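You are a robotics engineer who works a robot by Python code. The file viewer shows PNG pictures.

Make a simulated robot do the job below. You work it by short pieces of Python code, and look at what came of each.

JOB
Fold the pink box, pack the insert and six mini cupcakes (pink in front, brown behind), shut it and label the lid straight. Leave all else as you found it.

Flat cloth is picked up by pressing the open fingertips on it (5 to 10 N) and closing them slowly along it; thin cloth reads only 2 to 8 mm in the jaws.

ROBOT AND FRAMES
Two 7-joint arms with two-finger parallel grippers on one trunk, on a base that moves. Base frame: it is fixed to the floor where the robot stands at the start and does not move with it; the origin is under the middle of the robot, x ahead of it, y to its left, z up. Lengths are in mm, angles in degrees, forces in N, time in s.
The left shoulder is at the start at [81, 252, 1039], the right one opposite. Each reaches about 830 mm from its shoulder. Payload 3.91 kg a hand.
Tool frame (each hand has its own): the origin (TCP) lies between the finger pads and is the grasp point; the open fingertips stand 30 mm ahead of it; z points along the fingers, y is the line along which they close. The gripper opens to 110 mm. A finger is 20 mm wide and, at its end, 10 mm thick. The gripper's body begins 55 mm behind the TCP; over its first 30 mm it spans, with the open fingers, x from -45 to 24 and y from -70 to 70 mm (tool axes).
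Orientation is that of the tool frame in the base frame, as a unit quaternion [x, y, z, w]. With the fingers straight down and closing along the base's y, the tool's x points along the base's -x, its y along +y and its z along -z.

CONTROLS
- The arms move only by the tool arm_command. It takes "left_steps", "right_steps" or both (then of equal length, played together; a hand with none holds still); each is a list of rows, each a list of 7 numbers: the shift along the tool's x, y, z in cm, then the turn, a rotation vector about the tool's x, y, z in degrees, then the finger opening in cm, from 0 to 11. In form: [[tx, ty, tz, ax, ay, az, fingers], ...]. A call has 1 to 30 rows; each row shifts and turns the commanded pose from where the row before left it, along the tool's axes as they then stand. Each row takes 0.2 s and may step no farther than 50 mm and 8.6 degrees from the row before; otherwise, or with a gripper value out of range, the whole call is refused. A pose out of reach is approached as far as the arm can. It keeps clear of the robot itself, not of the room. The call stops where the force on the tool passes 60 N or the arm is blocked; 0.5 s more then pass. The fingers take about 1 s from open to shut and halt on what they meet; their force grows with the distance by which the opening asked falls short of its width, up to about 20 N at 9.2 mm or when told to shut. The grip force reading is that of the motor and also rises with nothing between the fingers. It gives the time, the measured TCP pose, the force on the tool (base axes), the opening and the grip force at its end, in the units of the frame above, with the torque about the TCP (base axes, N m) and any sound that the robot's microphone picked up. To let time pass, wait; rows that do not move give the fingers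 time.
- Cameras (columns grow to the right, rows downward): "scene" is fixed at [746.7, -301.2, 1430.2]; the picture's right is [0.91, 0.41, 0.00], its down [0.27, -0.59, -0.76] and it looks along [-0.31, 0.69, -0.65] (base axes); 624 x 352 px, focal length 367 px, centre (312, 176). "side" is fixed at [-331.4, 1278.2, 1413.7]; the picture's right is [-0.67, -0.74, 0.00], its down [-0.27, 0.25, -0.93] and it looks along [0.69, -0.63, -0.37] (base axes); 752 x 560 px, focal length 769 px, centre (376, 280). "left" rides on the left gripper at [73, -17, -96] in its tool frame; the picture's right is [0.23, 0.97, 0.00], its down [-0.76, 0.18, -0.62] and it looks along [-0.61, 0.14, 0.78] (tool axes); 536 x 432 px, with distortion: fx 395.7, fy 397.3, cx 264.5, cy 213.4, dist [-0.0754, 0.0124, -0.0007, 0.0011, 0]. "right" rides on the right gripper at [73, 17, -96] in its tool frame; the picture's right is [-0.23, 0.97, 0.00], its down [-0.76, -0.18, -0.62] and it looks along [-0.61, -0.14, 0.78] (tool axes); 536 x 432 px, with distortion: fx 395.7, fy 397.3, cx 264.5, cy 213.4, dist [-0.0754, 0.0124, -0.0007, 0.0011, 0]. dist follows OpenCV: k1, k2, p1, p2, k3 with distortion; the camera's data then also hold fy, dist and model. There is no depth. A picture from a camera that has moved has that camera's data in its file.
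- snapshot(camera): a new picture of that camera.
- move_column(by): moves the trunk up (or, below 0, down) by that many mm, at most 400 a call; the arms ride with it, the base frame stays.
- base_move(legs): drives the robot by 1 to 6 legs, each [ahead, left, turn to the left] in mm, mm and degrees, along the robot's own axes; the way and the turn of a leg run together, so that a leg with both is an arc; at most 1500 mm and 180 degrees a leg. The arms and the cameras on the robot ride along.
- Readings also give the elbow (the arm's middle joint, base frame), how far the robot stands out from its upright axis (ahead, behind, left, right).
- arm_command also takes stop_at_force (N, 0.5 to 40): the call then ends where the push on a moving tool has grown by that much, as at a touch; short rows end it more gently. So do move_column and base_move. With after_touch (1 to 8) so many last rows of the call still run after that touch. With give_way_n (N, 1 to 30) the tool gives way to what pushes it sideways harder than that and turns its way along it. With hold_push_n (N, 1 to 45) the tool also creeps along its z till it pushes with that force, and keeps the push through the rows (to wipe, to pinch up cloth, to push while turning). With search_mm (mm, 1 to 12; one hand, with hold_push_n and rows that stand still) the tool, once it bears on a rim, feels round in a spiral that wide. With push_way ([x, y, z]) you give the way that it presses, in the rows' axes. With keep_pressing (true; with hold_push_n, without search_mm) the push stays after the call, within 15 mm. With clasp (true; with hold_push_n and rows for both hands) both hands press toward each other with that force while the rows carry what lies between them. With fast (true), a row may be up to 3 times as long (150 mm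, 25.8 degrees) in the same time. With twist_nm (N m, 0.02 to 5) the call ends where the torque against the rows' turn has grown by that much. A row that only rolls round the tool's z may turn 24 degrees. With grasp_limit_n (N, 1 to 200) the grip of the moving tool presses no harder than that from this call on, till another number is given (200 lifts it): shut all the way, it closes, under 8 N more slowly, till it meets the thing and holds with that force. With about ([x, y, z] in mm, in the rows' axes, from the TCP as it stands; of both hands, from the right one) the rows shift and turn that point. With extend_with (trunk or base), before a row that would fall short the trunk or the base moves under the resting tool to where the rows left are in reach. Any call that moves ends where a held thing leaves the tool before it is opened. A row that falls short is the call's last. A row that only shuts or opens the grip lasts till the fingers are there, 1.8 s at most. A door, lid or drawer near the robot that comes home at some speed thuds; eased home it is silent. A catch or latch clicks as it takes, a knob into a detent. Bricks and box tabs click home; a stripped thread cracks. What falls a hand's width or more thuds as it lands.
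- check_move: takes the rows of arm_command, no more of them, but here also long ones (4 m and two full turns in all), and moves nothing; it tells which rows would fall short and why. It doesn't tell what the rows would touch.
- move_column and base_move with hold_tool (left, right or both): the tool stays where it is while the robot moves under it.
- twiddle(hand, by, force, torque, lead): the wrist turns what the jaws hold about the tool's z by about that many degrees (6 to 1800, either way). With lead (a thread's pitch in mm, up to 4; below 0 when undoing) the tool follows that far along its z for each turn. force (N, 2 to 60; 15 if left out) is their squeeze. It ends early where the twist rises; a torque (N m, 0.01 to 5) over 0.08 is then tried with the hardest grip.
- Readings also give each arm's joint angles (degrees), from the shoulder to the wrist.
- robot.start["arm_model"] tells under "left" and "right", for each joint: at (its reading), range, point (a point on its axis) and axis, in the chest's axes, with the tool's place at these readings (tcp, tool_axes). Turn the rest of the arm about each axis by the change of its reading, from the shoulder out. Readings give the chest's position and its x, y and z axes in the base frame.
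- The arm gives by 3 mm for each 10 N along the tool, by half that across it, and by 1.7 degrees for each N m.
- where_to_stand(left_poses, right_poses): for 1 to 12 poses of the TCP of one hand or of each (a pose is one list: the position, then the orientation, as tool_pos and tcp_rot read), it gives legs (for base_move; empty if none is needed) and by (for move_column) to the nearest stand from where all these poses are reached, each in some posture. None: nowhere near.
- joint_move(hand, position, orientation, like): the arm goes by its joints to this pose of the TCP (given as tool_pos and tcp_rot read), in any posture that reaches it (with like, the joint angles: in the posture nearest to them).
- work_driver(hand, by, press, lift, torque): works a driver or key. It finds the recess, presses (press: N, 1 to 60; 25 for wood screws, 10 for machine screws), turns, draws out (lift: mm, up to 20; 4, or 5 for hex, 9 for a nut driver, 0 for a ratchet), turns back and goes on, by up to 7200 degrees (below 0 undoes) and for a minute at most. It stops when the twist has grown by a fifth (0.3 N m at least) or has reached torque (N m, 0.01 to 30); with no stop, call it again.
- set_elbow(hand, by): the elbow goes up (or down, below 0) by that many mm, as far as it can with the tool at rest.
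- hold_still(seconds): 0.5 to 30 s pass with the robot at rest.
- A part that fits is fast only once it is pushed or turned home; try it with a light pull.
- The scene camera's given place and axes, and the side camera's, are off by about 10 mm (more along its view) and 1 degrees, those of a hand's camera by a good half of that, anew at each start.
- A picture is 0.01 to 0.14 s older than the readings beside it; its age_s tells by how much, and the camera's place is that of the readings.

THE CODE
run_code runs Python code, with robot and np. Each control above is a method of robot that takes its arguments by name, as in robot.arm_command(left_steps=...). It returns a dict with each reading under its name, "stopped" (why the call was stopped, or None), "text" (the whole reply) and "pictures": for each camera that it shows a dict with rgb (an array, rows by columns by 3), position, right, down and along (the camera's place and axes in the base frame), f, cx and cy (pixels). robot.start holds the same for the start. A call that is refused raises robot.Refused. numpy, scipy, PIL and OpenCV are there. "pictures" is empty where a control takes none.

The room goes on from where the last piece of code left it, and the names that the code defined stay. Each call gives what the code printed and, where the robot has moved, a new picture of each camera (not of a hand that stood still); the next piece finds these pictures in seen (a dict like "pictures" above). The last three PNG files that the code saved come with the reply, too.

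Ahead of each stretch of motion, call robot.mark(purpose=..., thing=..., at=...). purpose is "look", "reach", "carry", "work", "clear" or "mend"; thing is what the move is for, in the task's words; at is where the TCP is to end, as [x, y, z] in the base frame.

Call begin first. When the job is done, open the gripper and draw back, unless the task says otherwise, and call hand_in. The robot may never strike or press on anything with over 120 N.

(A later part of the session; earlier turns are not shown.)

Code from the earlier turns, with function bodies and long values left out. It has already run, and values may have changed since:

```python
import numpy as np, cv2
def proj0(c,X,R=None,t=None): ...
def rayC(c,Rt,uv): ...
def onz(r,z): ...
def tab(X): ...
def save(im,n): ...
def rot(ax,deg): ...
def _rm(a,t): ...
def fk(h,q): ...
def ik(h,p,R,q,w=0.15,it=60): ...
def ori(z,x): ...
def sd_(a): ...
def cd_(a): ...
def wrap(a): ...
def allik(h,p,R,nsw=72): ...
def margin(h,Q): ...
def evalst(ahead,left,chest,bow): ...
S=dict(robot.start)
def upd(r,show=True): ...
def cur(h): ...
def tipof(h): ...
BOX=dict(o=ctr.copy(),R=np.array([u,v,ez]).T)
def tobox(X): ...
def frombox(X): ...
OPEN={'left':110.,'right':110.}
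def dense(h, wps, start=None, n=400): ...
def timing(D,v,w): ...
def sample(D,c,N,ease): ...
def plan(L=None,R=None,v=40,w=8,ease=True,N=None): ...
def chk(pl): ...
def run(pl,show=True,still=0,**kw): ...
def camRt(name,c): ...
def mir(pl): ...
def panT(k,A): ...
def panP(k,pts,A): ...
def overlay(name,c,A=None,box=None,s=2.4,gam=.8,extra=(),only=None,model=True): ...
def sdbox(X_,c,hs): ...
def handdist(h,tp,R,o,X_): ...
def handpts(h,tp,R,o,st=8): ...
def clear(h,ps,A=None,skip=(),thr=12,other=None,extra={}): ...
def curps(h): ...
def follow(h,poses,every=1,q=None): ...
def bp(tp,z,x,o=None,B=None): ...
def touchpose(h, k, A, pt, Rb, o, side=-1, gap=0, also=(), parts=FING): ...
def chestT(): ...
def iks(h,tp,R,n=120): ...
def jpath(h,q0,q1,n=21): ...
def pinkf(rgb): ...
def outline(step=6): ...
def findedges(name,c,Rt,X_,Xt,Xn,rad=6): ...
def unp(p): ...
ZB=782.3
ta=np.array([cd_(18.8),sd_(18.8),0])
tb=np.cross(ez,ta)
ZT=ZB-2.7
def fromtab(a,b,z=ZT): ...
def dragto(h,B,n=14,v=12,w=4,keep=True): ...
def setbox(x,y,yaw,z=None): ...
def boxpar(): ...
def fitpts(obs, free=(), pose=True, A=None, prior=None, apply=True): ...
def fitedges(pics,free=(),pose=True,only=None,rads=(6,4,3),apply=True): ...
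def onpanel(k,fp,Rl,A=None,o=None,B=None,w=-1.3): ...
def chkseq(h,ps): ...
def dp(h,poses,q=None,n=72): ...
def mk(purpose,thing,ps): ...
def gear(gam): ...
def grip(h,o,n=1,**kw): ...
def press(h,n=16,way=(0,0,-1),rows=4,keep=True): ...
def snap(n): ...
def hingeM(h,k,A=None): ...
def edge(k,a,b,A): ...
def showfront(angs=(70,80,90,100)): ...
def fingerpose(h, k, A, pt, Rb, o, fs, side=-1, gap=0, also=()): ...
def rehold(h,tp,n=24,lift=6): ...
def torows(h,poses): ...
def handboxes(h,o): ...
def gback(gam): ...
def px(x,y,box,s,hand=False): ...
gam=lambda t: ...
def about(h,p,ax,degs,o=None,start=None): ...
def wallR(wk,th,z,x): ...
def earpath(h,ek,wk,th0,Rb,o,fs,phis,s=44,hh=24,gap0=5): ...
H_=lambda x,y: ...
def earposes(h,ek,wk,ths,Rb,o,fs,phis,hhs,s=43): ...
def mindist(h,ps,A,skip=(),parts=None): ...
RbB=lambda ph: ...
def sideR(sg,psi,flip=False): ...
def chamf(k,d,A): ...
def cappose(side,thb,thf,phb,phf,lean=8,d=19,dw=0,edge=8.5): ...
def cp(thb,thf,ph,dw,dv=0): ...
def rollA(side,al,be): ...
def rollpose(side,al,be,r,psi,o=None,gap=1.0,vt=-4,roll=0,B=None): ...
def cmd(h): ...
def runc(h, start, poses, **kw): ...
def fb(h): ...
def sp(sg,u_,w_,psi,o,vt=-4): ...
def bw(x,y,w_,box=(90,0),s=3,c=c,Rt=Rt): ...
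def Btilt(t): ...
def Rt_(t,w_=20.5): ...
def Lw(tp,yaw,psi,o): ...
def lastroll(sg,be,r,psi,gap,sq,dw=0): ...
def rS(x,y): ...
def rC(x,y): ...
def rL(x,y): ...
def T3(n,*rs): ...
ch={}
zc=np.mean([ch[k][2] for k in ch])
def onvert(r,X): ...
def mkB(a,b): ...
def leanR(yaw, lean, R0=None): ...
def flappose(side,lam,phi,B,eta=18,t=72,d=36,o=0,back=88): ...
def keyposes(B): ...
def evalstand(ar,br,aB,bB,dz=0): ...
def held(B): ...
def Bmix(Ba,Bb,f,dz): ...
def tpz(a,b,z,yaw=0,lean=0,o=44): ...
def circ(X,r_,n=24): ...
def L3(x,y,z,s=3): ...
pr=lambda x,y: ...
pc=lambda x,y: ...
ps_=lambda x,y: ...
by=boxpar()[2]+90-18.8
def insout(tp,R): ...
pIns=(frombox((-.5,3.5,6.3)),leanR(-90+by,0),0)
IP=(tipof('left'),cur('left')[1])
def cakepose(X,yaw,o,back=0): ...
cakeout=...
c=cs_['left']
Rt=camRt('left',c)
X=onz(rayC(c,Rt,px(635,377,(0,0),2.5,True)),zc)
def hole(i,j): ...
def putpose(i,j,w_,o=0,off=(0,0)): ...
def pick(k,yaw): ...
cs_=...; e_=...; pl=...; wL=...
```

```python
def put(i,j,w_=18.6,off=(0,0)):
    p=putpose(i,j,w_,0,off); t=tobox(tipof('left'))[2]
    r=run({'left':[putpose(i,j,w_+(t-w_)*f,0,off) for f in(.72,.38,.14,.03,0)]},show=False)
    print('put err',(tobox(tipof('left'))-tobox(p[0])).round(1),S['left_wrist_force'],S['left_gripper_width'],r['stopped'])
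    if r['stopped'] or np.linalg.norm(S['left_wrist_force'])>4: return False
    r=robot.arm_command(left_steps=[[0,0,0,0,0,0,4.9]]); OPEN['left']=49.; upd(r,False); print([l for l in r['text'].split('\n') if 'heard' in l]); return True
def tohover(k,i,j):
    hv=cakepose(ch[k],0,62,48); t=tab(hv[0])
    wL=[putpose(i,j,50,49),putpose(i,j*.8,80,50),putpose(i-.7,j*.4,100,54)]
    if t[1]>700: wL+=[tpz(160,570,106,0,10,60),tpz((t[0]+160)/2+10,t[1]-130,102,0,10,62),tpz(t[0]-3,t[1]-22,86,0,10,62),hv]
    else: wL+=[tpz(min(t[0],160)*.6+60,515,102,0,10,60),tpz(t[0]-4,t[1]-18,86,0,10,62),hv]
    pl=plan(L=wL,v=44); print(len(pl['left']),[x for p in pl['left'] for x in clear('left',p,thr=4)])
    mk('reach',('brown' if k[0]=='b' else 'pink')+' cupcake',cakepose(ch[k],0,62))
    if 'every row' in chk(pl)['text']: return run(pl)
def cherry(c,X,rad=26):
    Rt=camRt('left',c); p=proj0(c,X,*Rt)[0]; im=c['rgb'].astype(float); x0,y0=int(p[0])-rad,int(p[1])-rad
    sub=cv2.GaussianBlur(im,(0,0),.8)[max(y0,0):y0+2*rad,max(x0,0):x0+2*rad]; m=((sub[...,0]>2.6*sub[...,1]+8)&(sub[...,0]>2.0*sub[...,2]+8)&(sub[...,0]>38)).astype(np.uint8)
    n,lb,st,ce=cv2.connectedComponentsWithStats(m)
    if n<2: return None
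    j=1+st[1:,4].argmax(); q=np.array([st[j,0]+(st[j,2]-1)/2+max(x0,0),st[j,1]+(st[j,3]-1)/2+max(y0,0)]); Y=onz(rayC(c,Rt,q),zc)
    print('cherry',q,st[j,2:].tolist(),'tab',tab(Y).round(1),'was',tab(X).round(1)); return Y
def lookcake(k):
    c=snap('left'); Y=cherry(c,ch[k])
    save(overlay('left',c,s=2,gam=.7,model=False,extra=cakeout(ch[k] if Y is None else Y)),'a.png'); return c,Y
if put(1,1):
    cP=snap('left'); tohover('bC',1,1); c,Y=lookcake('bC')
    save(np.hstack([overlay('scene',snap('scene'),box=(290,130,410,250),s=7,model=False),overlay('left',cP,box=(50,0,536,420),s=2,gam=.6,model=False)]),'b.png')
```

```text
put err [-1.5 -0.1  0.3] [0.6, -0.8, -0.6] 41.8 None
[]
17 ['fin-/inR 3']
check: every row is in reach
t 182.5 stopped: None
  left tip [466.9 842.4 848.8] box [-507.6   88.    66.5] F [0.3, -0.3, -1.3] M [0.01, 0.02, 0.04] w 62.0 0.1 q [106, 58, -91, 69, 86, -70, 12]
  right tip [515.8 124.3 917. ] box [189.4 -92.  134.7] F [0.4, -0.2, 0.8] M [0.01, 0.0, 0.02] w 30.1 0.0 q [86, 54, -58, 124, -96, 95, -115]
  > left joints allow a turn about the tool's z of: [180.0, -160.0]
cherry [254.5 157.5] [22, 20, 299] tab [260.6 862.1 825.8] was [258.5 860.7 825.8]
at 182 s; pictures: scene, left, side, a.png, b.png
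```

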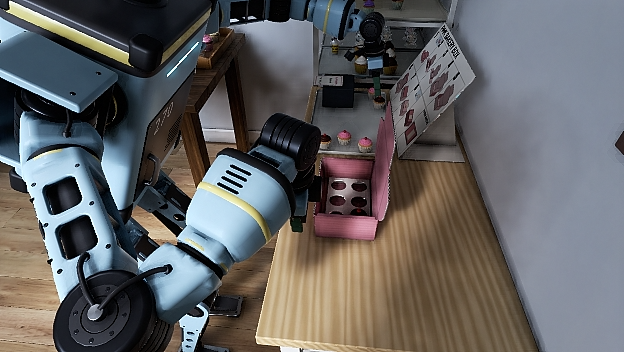

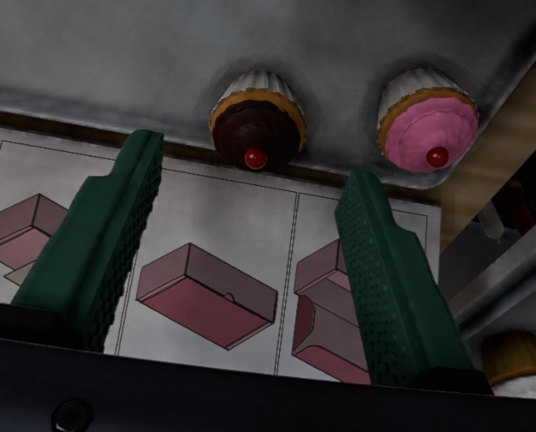

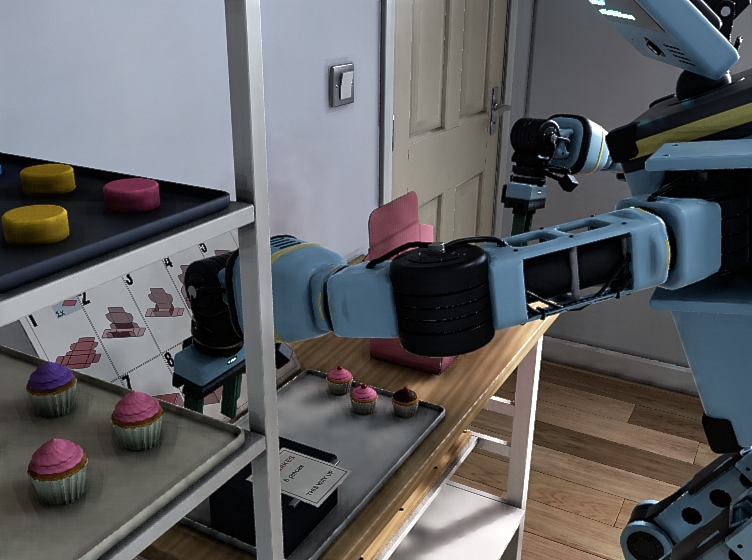

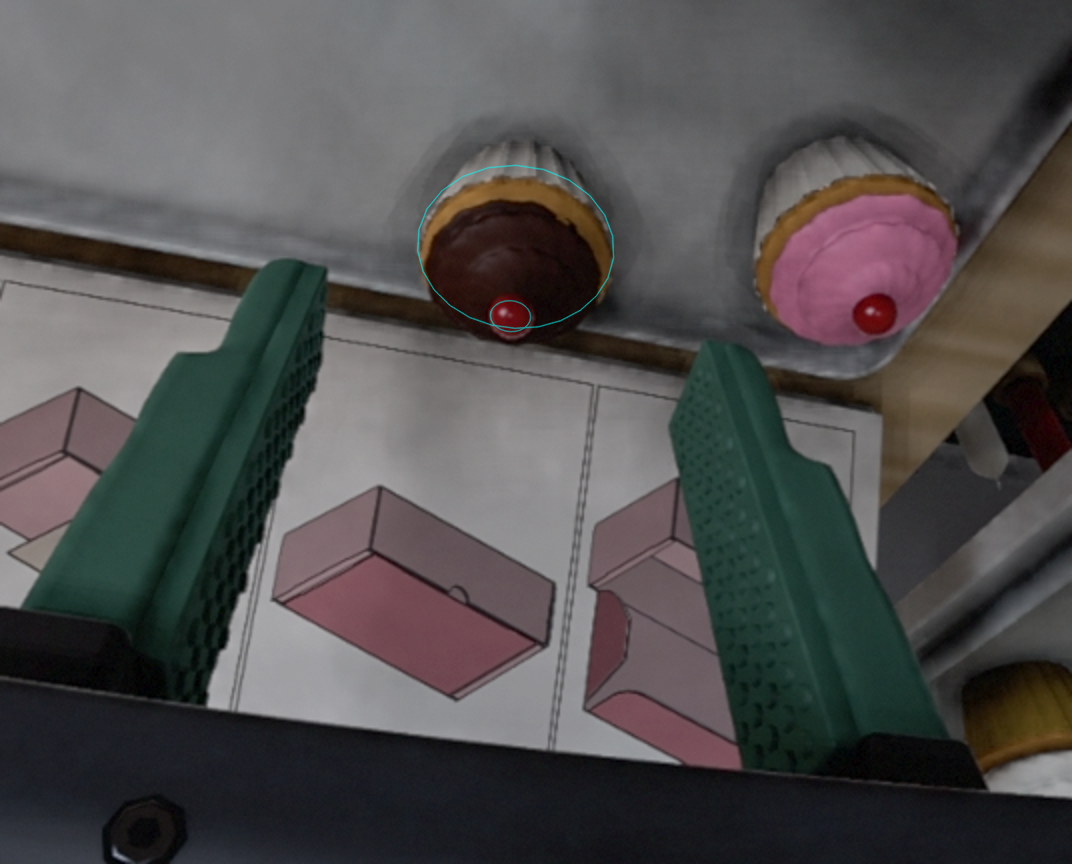

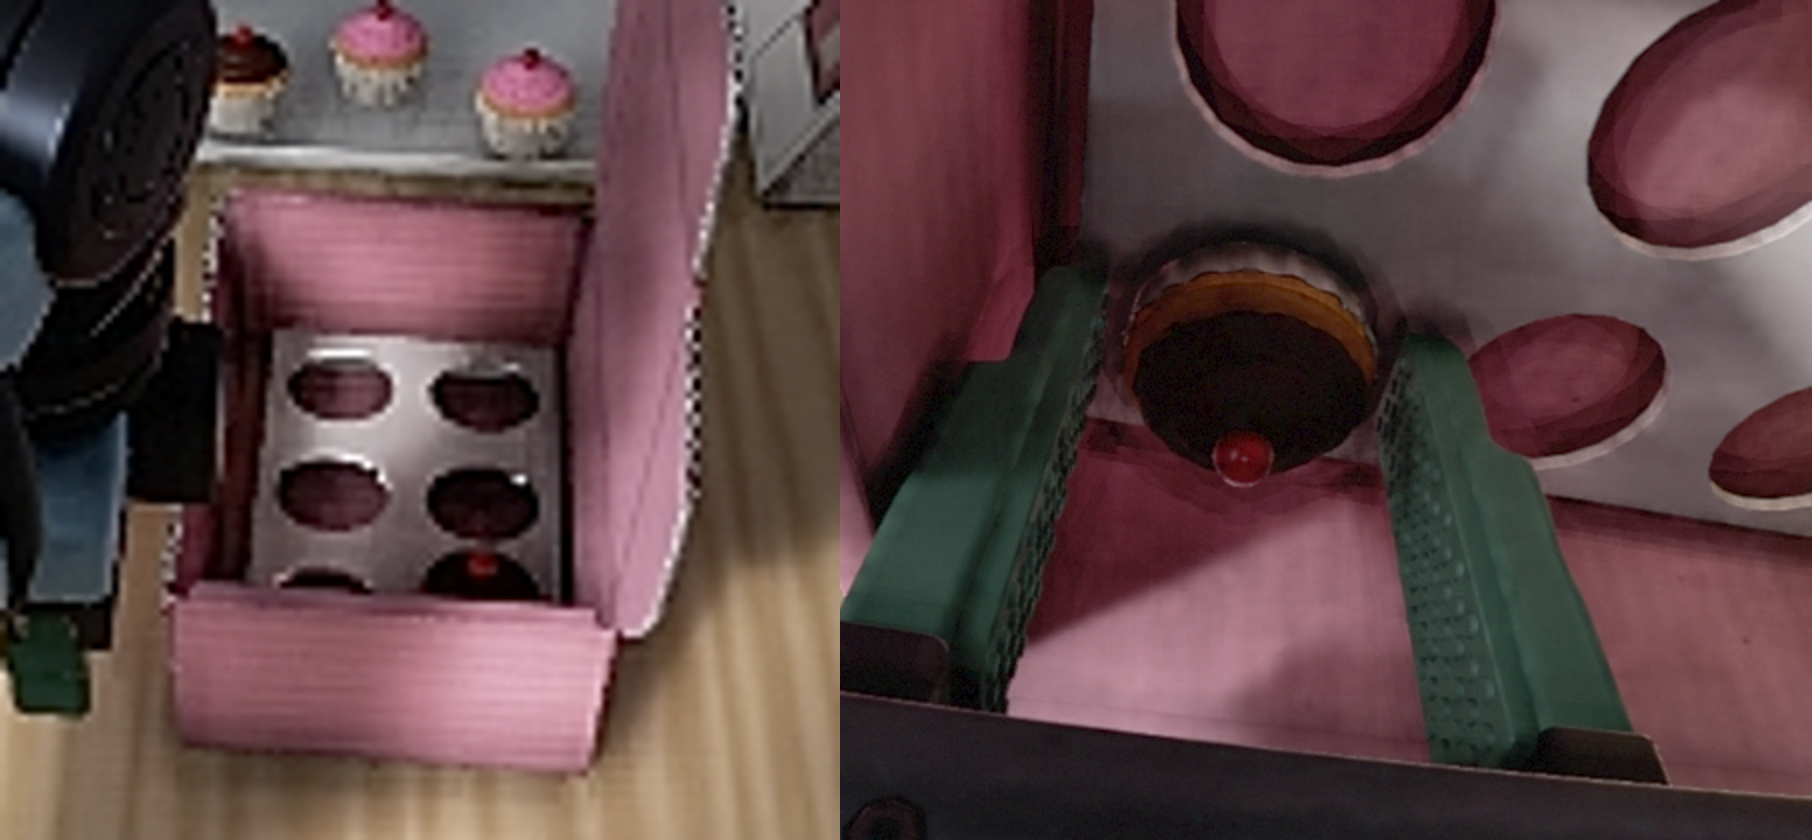

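```python
ch['bC']=Y-1.2*tb; ch['pC']=onz(rayC(c,camRt('left',c),px(873,313,(0,0),2,True)),zc)-1.2*tb; print(tab(ch['pC']))
def carry(k,i,j):
    t0=tipof('left'); t=tab(t0); R0=cur('left')[1]; aj=156+j*20
    wL=[(t0+[0,0,32],R0,0)]
    if t[1]>700: wL+=[tpz(t[0]-10,t[1]-22,92,0,10,0),tpz((t[0]+160)/2,t[1]-150,110,0,10,0),tpz(min(aj,165),555,112,by,10,0)]
    else: wL+=[tpz(t[0]+(150-t[0])*.15,t[1]-12,90,0,10,0),tpz(t[0]+(min(aj,165)-t[0])*.75,525,110,by,10,0)]
    wL+=[putpose(i-.4,j*.85,105),putpose(i-.03,j,76),putpose(i,j,43)] if i>=0 else [putpose(i-.35,j*.85,108),putpose(i,j,90),putpose(i,j,43)]
    pl=plan(L=wL,v=42); print(len(pl['left']),[x for p in pl['left'] for x in clear('left',(p[0],p[1],42),thr=5)])
    mk('carry',('brown' if k[0]=='b' else 'pink')+' cupcake',putpose(i,j,19))
    if 'every row' in chk(pl)['text']: r=run(pl)
    tp=tipof('left'); e_=insout(*IP)+[circ(tp+[0,0,26],4),circ(tp-[0,0,17.5],15.5)]; c=snap('left')
    save(overlay('left',c,s=2.2,gam=.6,extra=e_,model=False),'a.png'); print('err',(tobox(tp)-tobox(putpose(i,j,43)[0])).round(1))
if pick('bC',0): carry('bC',0,1)
```

```text
[242.4 929.8 825.8]
grasp err [ 0.9 -0.9 -1. ] [0.2, -0.6, 0.1]
t 185.2 stopped: None
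  left tip [479.5 844.5 800.6] box [-505.5  100.6   18.3] F [-0.8, 0.7, -0.3] M [-0.03, 0.0, 0.01] w 42.3 2.8 q [102, 53, -93, 61, 88, -65, 9]
  right tip [515.9 124.3 916.9] box [189.4 -91.9 134.6] F [-0.1, 0.5, 0.8] M [0.02, 0.01, 0.0] w 30.1 0.0 q [86, 54, -58, 124, -96, 95, -115]
  > left joints allow a turn about the tool's z of: [180.0, -160.0]
16 []
check: every row is in reach
t 188.9 stopped: None
  left tip [571.5 344.5 826.2] box [-2.1 30.3 43.9] F [0.2, -0.6, 0.1] M [0.03, 0.01, -0.01] w 42.3 3.2 q [106, 8, -97, 81, 72, -78, 76]
  right tip [515.8 124.3 916.9] box [189.4 -92.  134.6] F [-0.2, 0.1, -0.3] M [0.01, -0.02, 0.0] w 30.1 0.0 q [86, 54, -58, 124, -96, 95, -115]
  > left joints allow a turn about the tool's z of: [250.0, -100.0]
err [-1.8 -1.2  0.9]
at 189 s; pictures: scene, left, side, a.png
```

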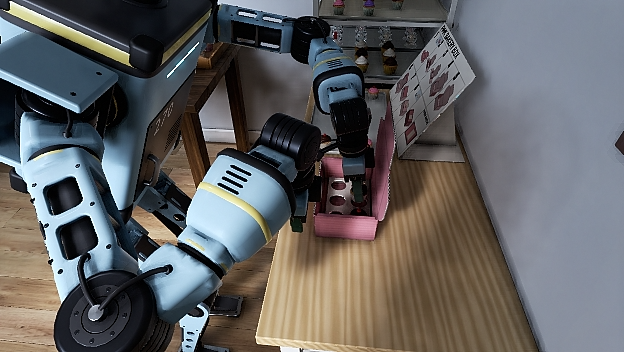

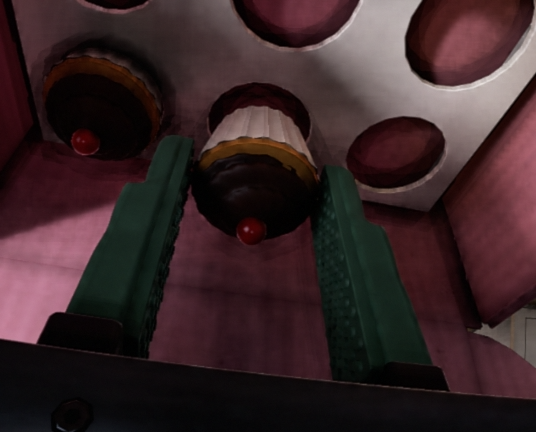

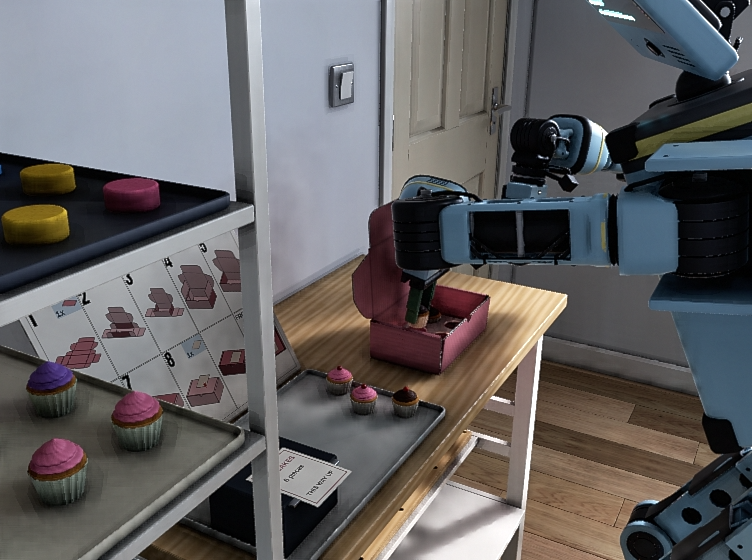

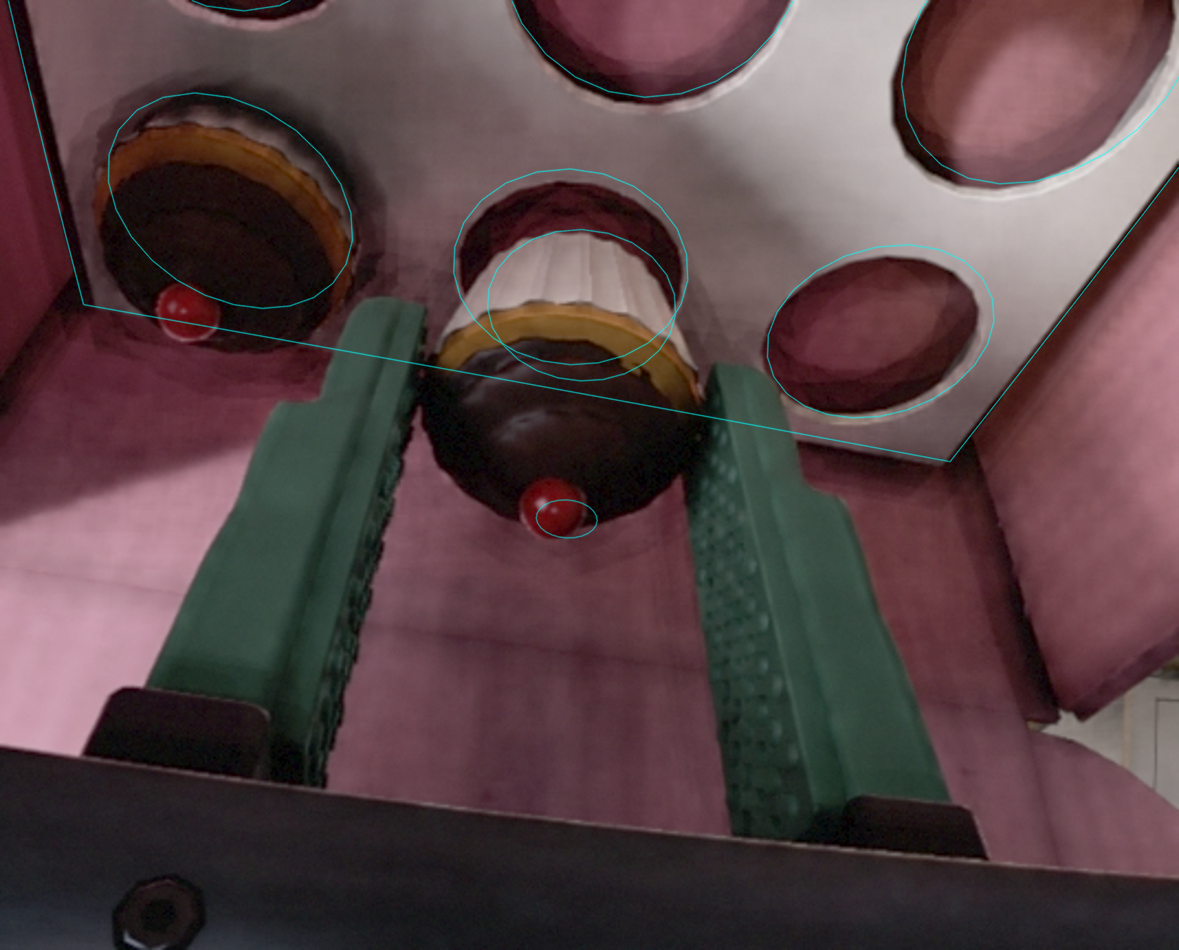

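```python
def putrel(du,dv,dw=25):
    t0=tipof('left'); R0=cur('left')[1]
    r=run({'left':[(t0+BOX['R']@[du*g,dv*g,-dw*f],R0,0) for f,g in((.28,.7),(.62,1),(.86,1),(.97,1),(1,1))]},show=False)
    print('put at',tobox(tipof('left')).round(1),S['left_wrist_force'],S['left_gripper_width'],r['stopped'])
    if r['stopped'] or np.linalg.norm(S['left_wrist_force'])>4: return False
    r=robot.arm_command(left_steps=[[0,0,0,0,0,0,4.8]]); OPEN['left']=48.; upd(r,False); print([l for l in r['text'].split('\n') if 'heard' in l]); return True
def tohover(k,i,j):
    hv=cakepose(ch[k],0,62,48); t=tab(hv[0]); t0=tipof('left'); R0=cur('left')[1]
    wL=[(t0+BOX['R']@[0,-1,32],R0,48),putpose(i,j*.8,82,48),putpose(i-.6,j*.4,102,52)]
    if t[1]>700: wL+=[tpz(160,570,106,0,10,60),tpz((t[0]+160)/2+10,t[1]-130,102,0,10,62),tpz(t[0]-3,t[1]-22,86,0,10,62),hv]
    else: wL+=[tpz(min(t[0],170)*.6+60,520,102,0,10,60),tpz(t[0]-4,t[1]-18,86,0,10,62),hv]
    pl=plan(L=wL,v=44); print(len(pl['left']),[x for p in pl['left'] for x in clear('left',p,thr=3)])
    mk('reach',('brown' if k[0]=='b' else 'pink')+' cupcake',cakepose(ch[k],0,62))
    if 'every row' in chk(pl)['text']: return run(pl)
def nextcake(k,i,j,du,dv,dw=25):
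    if putrel(du,dv,dw):
        cP=snap('left'); tohover(k,i,j); c,Y=lookcake(k)
        save(np.hstack([overlay('scene',snap('scene'),box=(290,130,410,250),s=7,model=False),overlay('left',cP,box=(0,0,536,420),s=2,gam=.6,model=False)]),'b.png'); return Y
Y=nextcake('bA',0,1,.3,1.3)
```

```text
put at [-0.9 32.2 18.3] [-0.1, -0.2, -0.2] 42.3 None
[]
10 []
check: every row is in reach
t 193.2 stopped: None
  left tip [386.6 544.6 847.8] box [-250.3  -82.1   65.5] F [-0.2, -0.3, -0.5] M [0.01, 0.0, 0.01] w 62.2 0.1 q [110, 56, -100, 128, 68, -78, 75]
  right tip [515.8 124.3 917.1] box [189.4 -92.  134.8] F [-0.5, -0.2, -0.6] M [-0.02, -0.03, -0.01] w 30.1 0.0 q [86, 54, -58, 124, -95, 96, -115]
  > left joints allow a turn about the tool's z of: [250.0, -100.0]
cherry [255.5 150. ] [22, 21, 350] tab [ 84.  604.3 825.8] was [ 84.4 605.3 825.6]
at 193 s; pictures: scene, left, side, a.png, b.png
```

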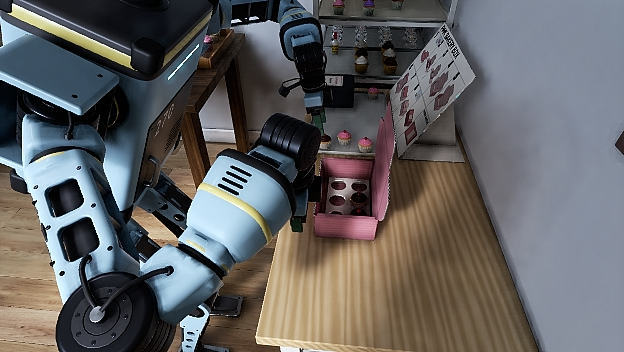

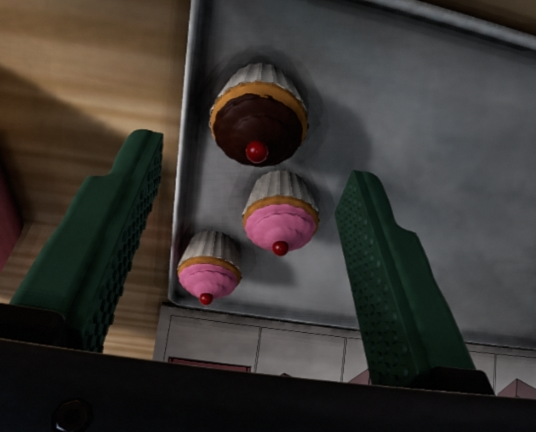

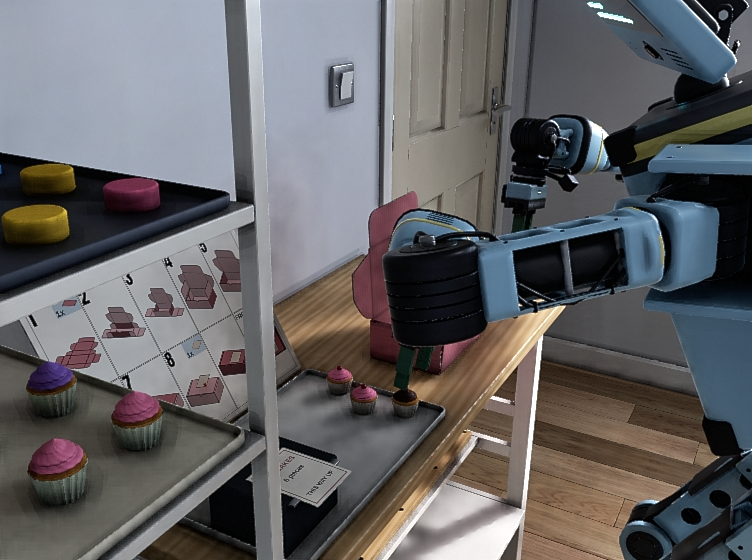

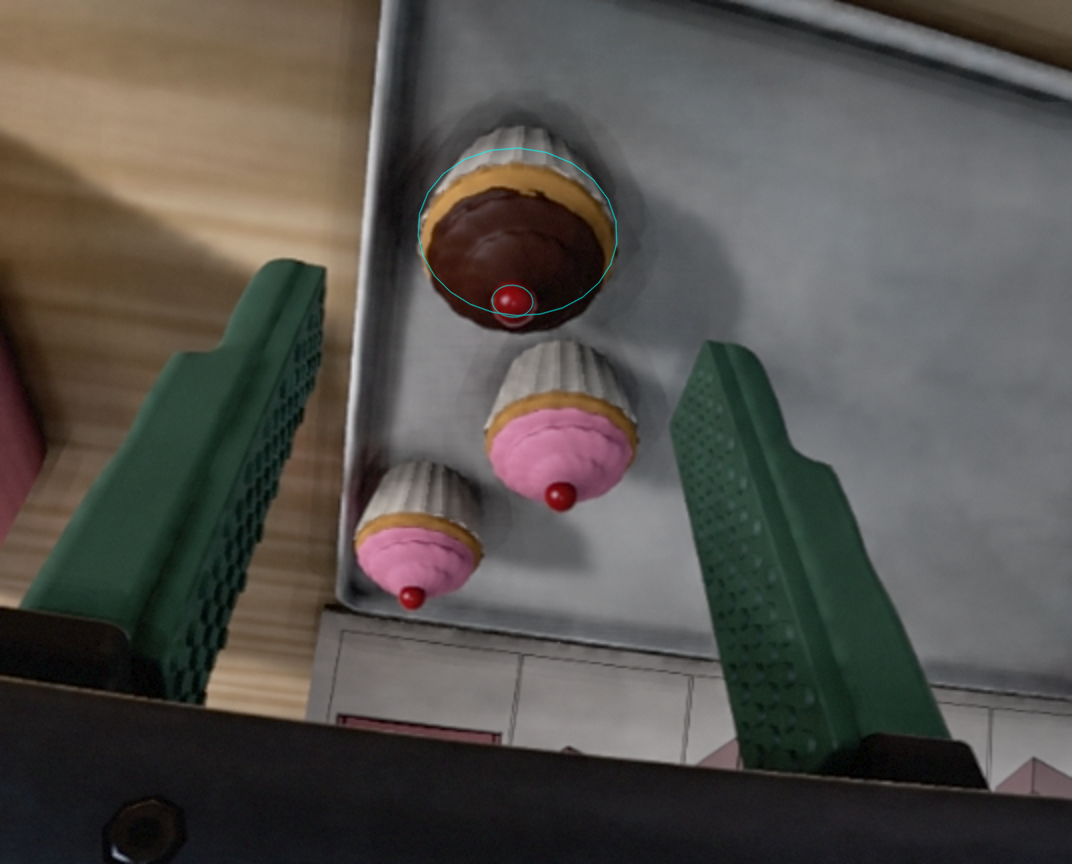

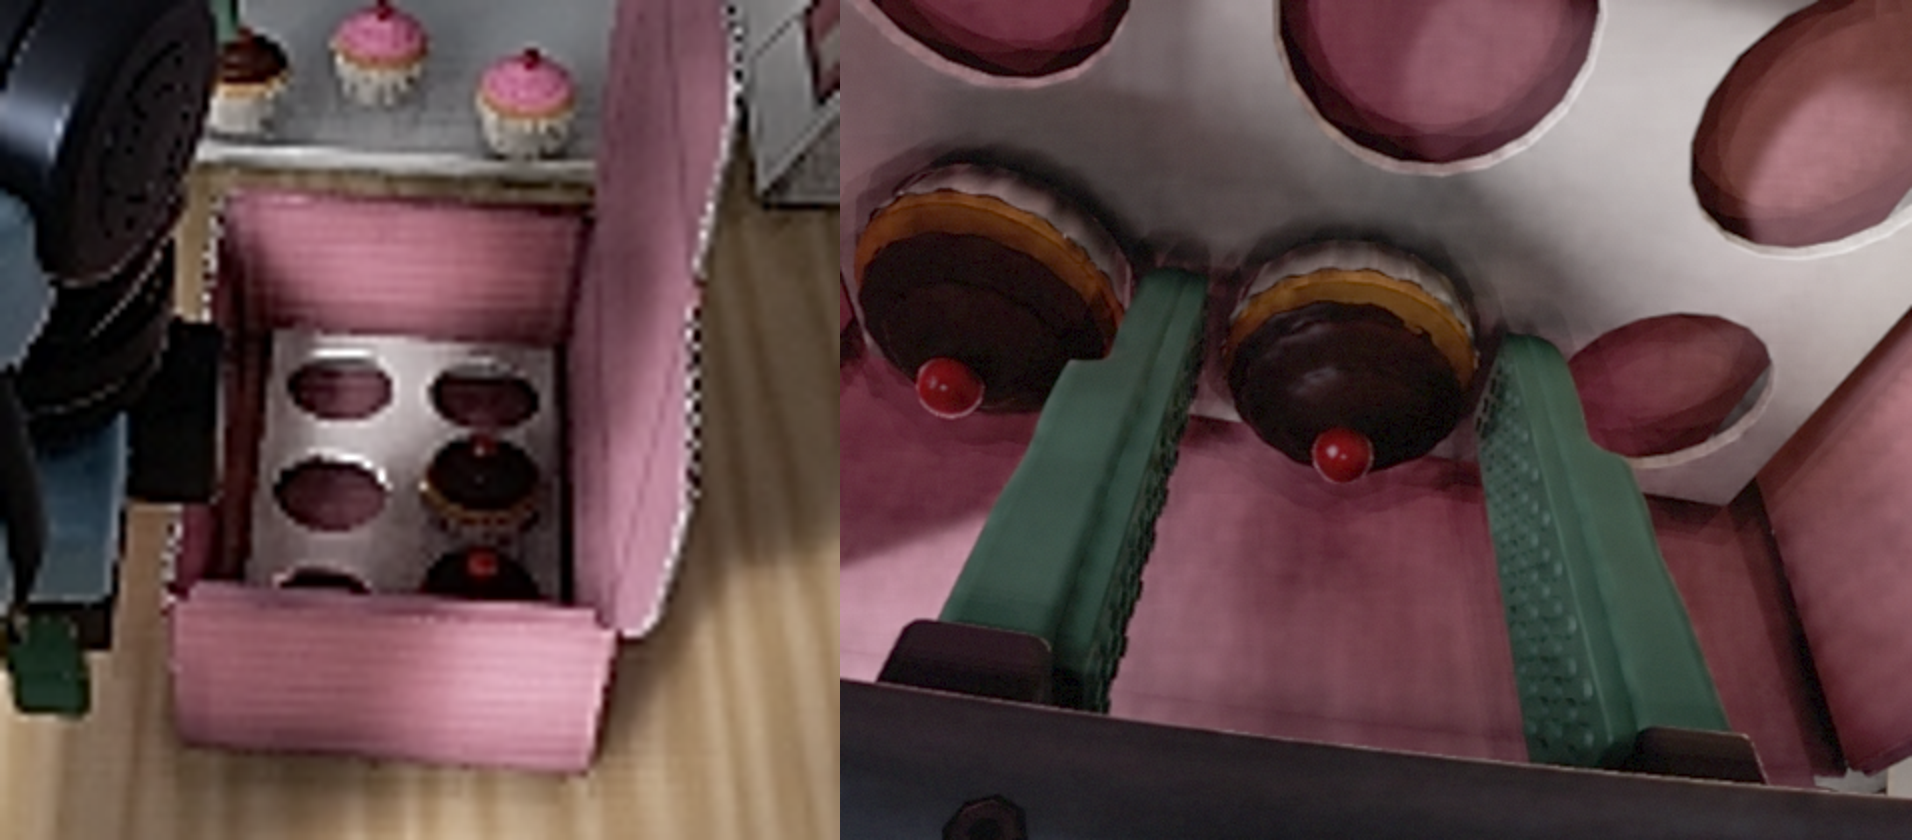

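```python
ch['bA']=Y
if pick('bA',0): carry('bA',-1,1)
```

```text
grasp err [-0.3 -1.1  0.7] [0.1, 0.2, 0.3]
t 196.0 stopped: None
  left tip [394.2 545.1 800.9] box [-248.3  -74.7   18.6] F [-0.1, 0.3, 0.1] M [-0.03, 0.01, 0.0] w 42.4 2.1 q [104, 54, -102, 123, 63, -74, 74]
  right tip [515.9 124.3 916.9] box [189.4 -91.9 134.6] F [-0.3, -0.1, 0.2] M [0.0, -0.01, -0.01] w 30.1 0.1 q [86, 54, -58, 124, -95, 96, -115]
  > left joints allow a turn about the tool's z of: [260.0, -100.0]
10 []
check: every row is in reach
t 198.5 stopped: None
  left tip [554.6 396.6 825.1] box [-56.9  30.6  42.8] F [-0.2, -0.4, 0.1] M [0.0, 0.0, 0.02] w 42.4 2.1 q [108, 17, -98, 89, 73, -77, 74]
  right tip [515.9 124.3 917.1] box [189.4 -91.9 134.8] F [0.5, -1.0, 0.2] M [0.02, 0.03, -0.01] w 30.1 0.0 q [86, 54, -58, 124, -95, 96, -115]
  > left joints allow a turn about the tool's z of: [240.0, -100.0]
err [ 0.8 -0.8 -0.2]
at 198 s; pictures: scene, left, side, a.png
```

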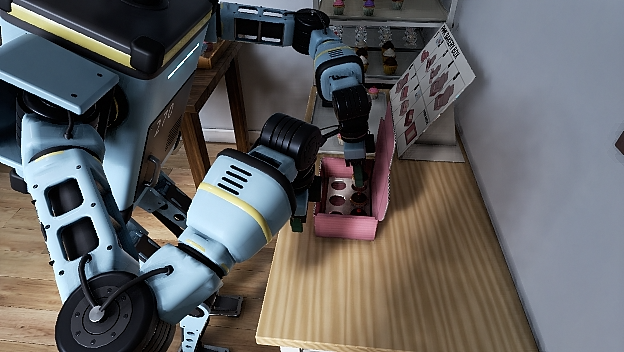

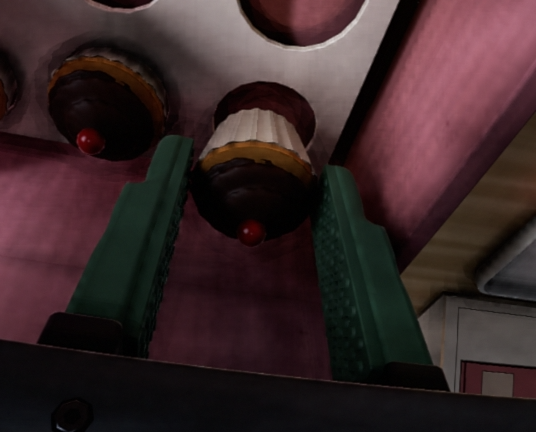

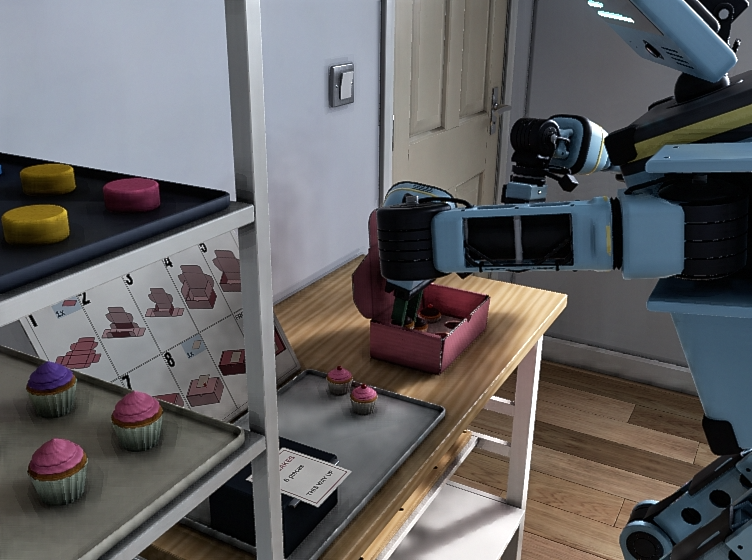

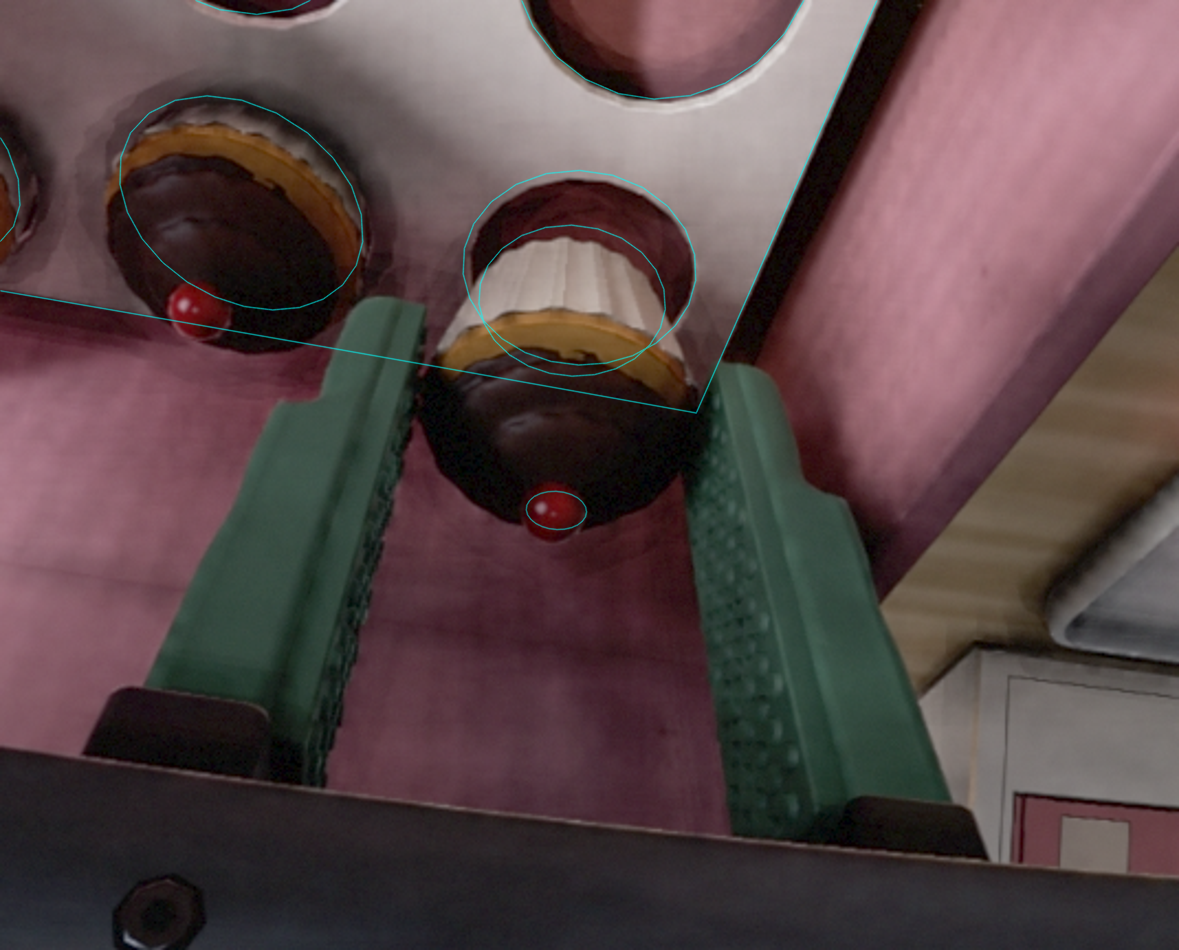

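```python
Y=nextcake('pC',-1,1,-1.5,.6,24.5); print('elbow',tab(np.array(S['left_elbow'])))
```

```text
put at [-59.3  31.   18.2] [0.3, 0.3, 0.4] 42.4 None
[]
15 ['fin+/topL 3', 'fin+/inL 1']
check: every row is in reach
t 203.7 stopped: None
  left tip [431.2 901.7 848.1] box [-575.1   72.8   65.8] F [0.0, -0.1, 0.4] M [0.0, 0.02, -0.03] w 60.9 0.0 q [107, 61, -93, 62, 91, -69, 0]
  right tip [515.8 124.3 916.9] box [189.4 -92.  134.6] F [-0.4, -0.2, -0.2] M [-0.01, 0.02, 0.02] w 30.1 0.1 q [86, 54, -58, 124, -96, 95, -115]
  > left joints allow a turn about the tool's z of: [170.0, -170.0]
cherry [264.  152.5] [21, 20, 305] tab [242.2 933.1 825.8] was [242.4 929.8 825.8]
elbow [-106.2  900.7 1122.4]
at 204 s; pictures: scene, left, side, a.png, b.png
```

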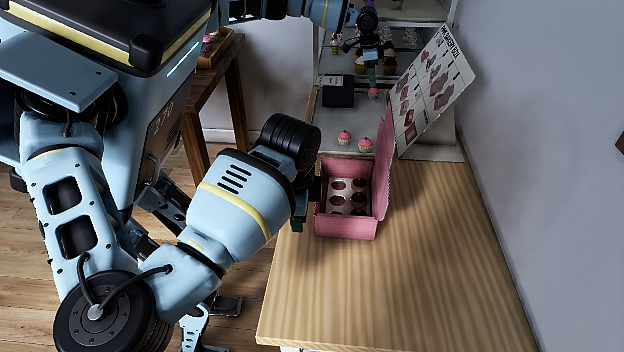

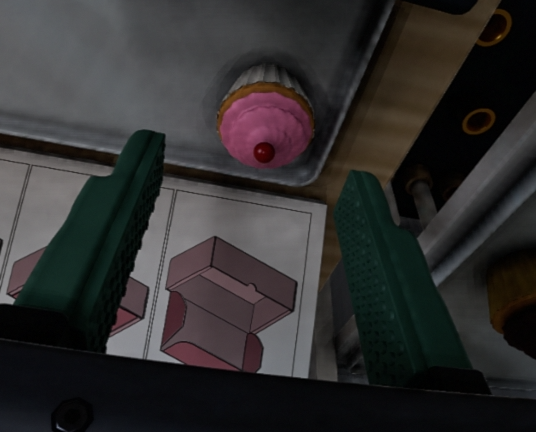

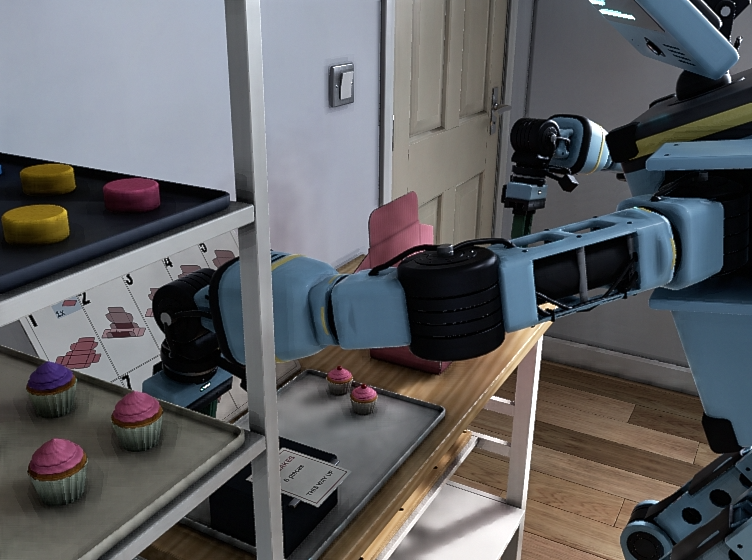

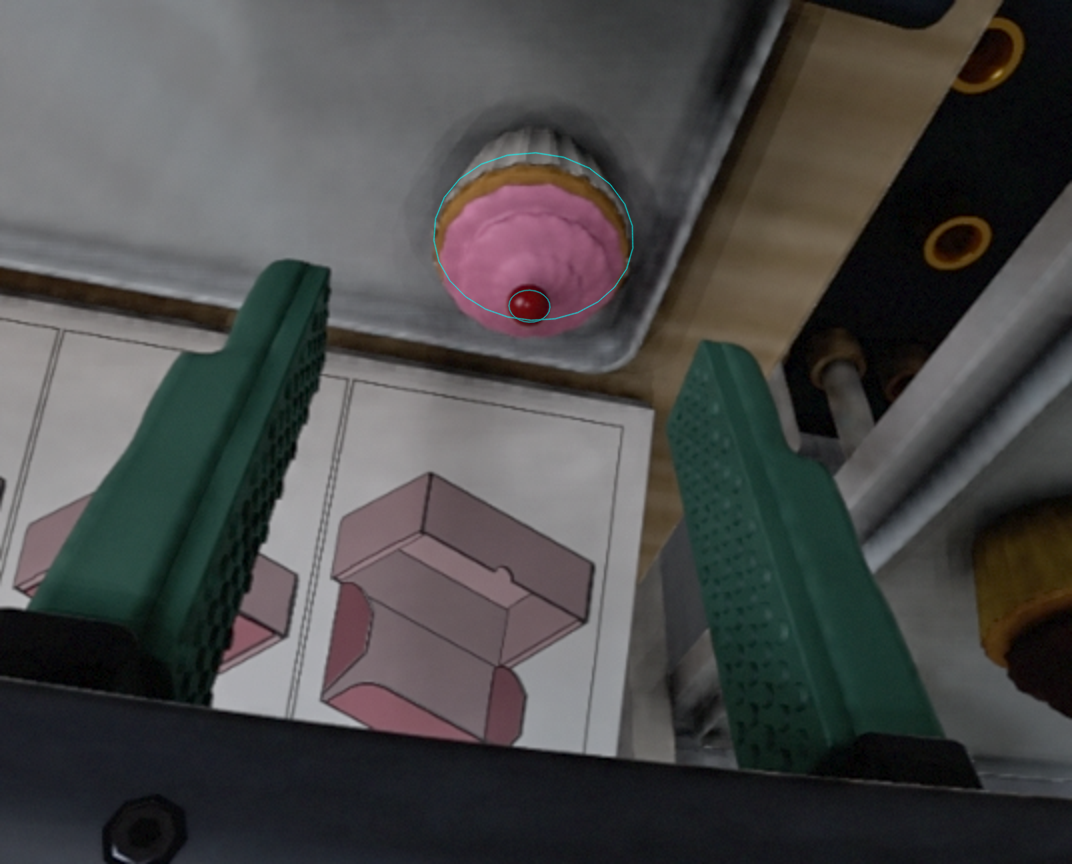

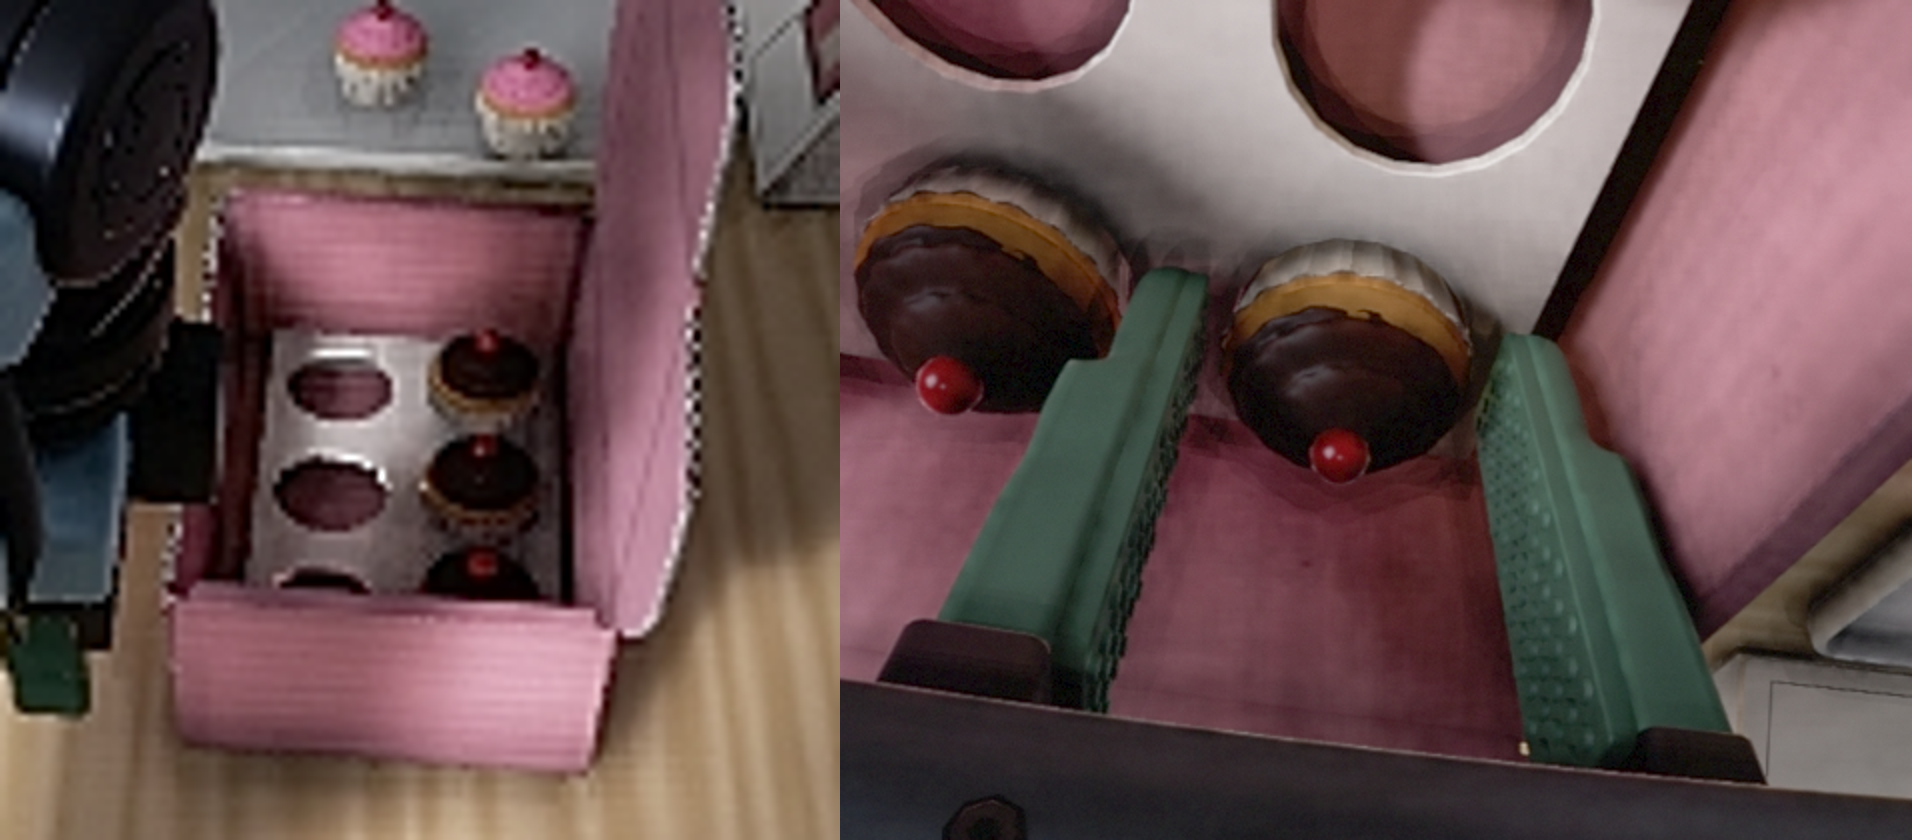

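```python
ch['pC']=Y
print(clear('left',putpose(1,-1,43,42),other=curps('right'),thr=3),clear('left',putpose(.6,-.85,105,42),other=curps('right'),thr=3))
if pick('pC',0): carry('pC',1,-1)
```

```text
['wrist/other 34'] []
grasp err [ 1.   0.5 -1.7] [-0.2, -0.4, -0.3]
t 206.5 stopped: None
  left tip [439.1 909.3 798.7] box [-579.8   82.6   16.4] F [0.1, 0.0, -0.1] M [0.0, -0.01, 0.0] w 42.4 2.0 q [101, 56, -92, 53, 92, -64, -4]
  right tip [515.9 124.4 916.9] box [189.3 -91.9 134.6] F [0.2, 0.3, 0.5] M [-0.01, -0.02, 0.02] w 30.1 0.1 q [86, 54, -58, 124, -96, 95, -115]
  > left joints allow a turn about the tool's z of: [160.0, -170.0]
20 []
check: every row is in reach
t 211.0 stopped: None
  left tip [539.8 271.1 827.1] box [ 57.6 -23.   44.8] F [-0.4, 0.0, 0.0] M [0.04, -0.03, 0.0] w 42.4 2.0 q [108, 0, -99, 84, 73, -80, 86]
  right tip [516.  123.7 917. ] box [190.  -92.  134.7] F [-0.6, -0.5, 1.2] M [0.0, -0.01, 0.01] w 30.1 0.1 q [86, 54, -58, 124, -95, 96, -115]
  > left joints allow a turn about the tool's z of: [260.0, -120.0]
err [ 0.5 -0.9  1.8]
at 211 s; pictures: scene, left, side, a.png
```

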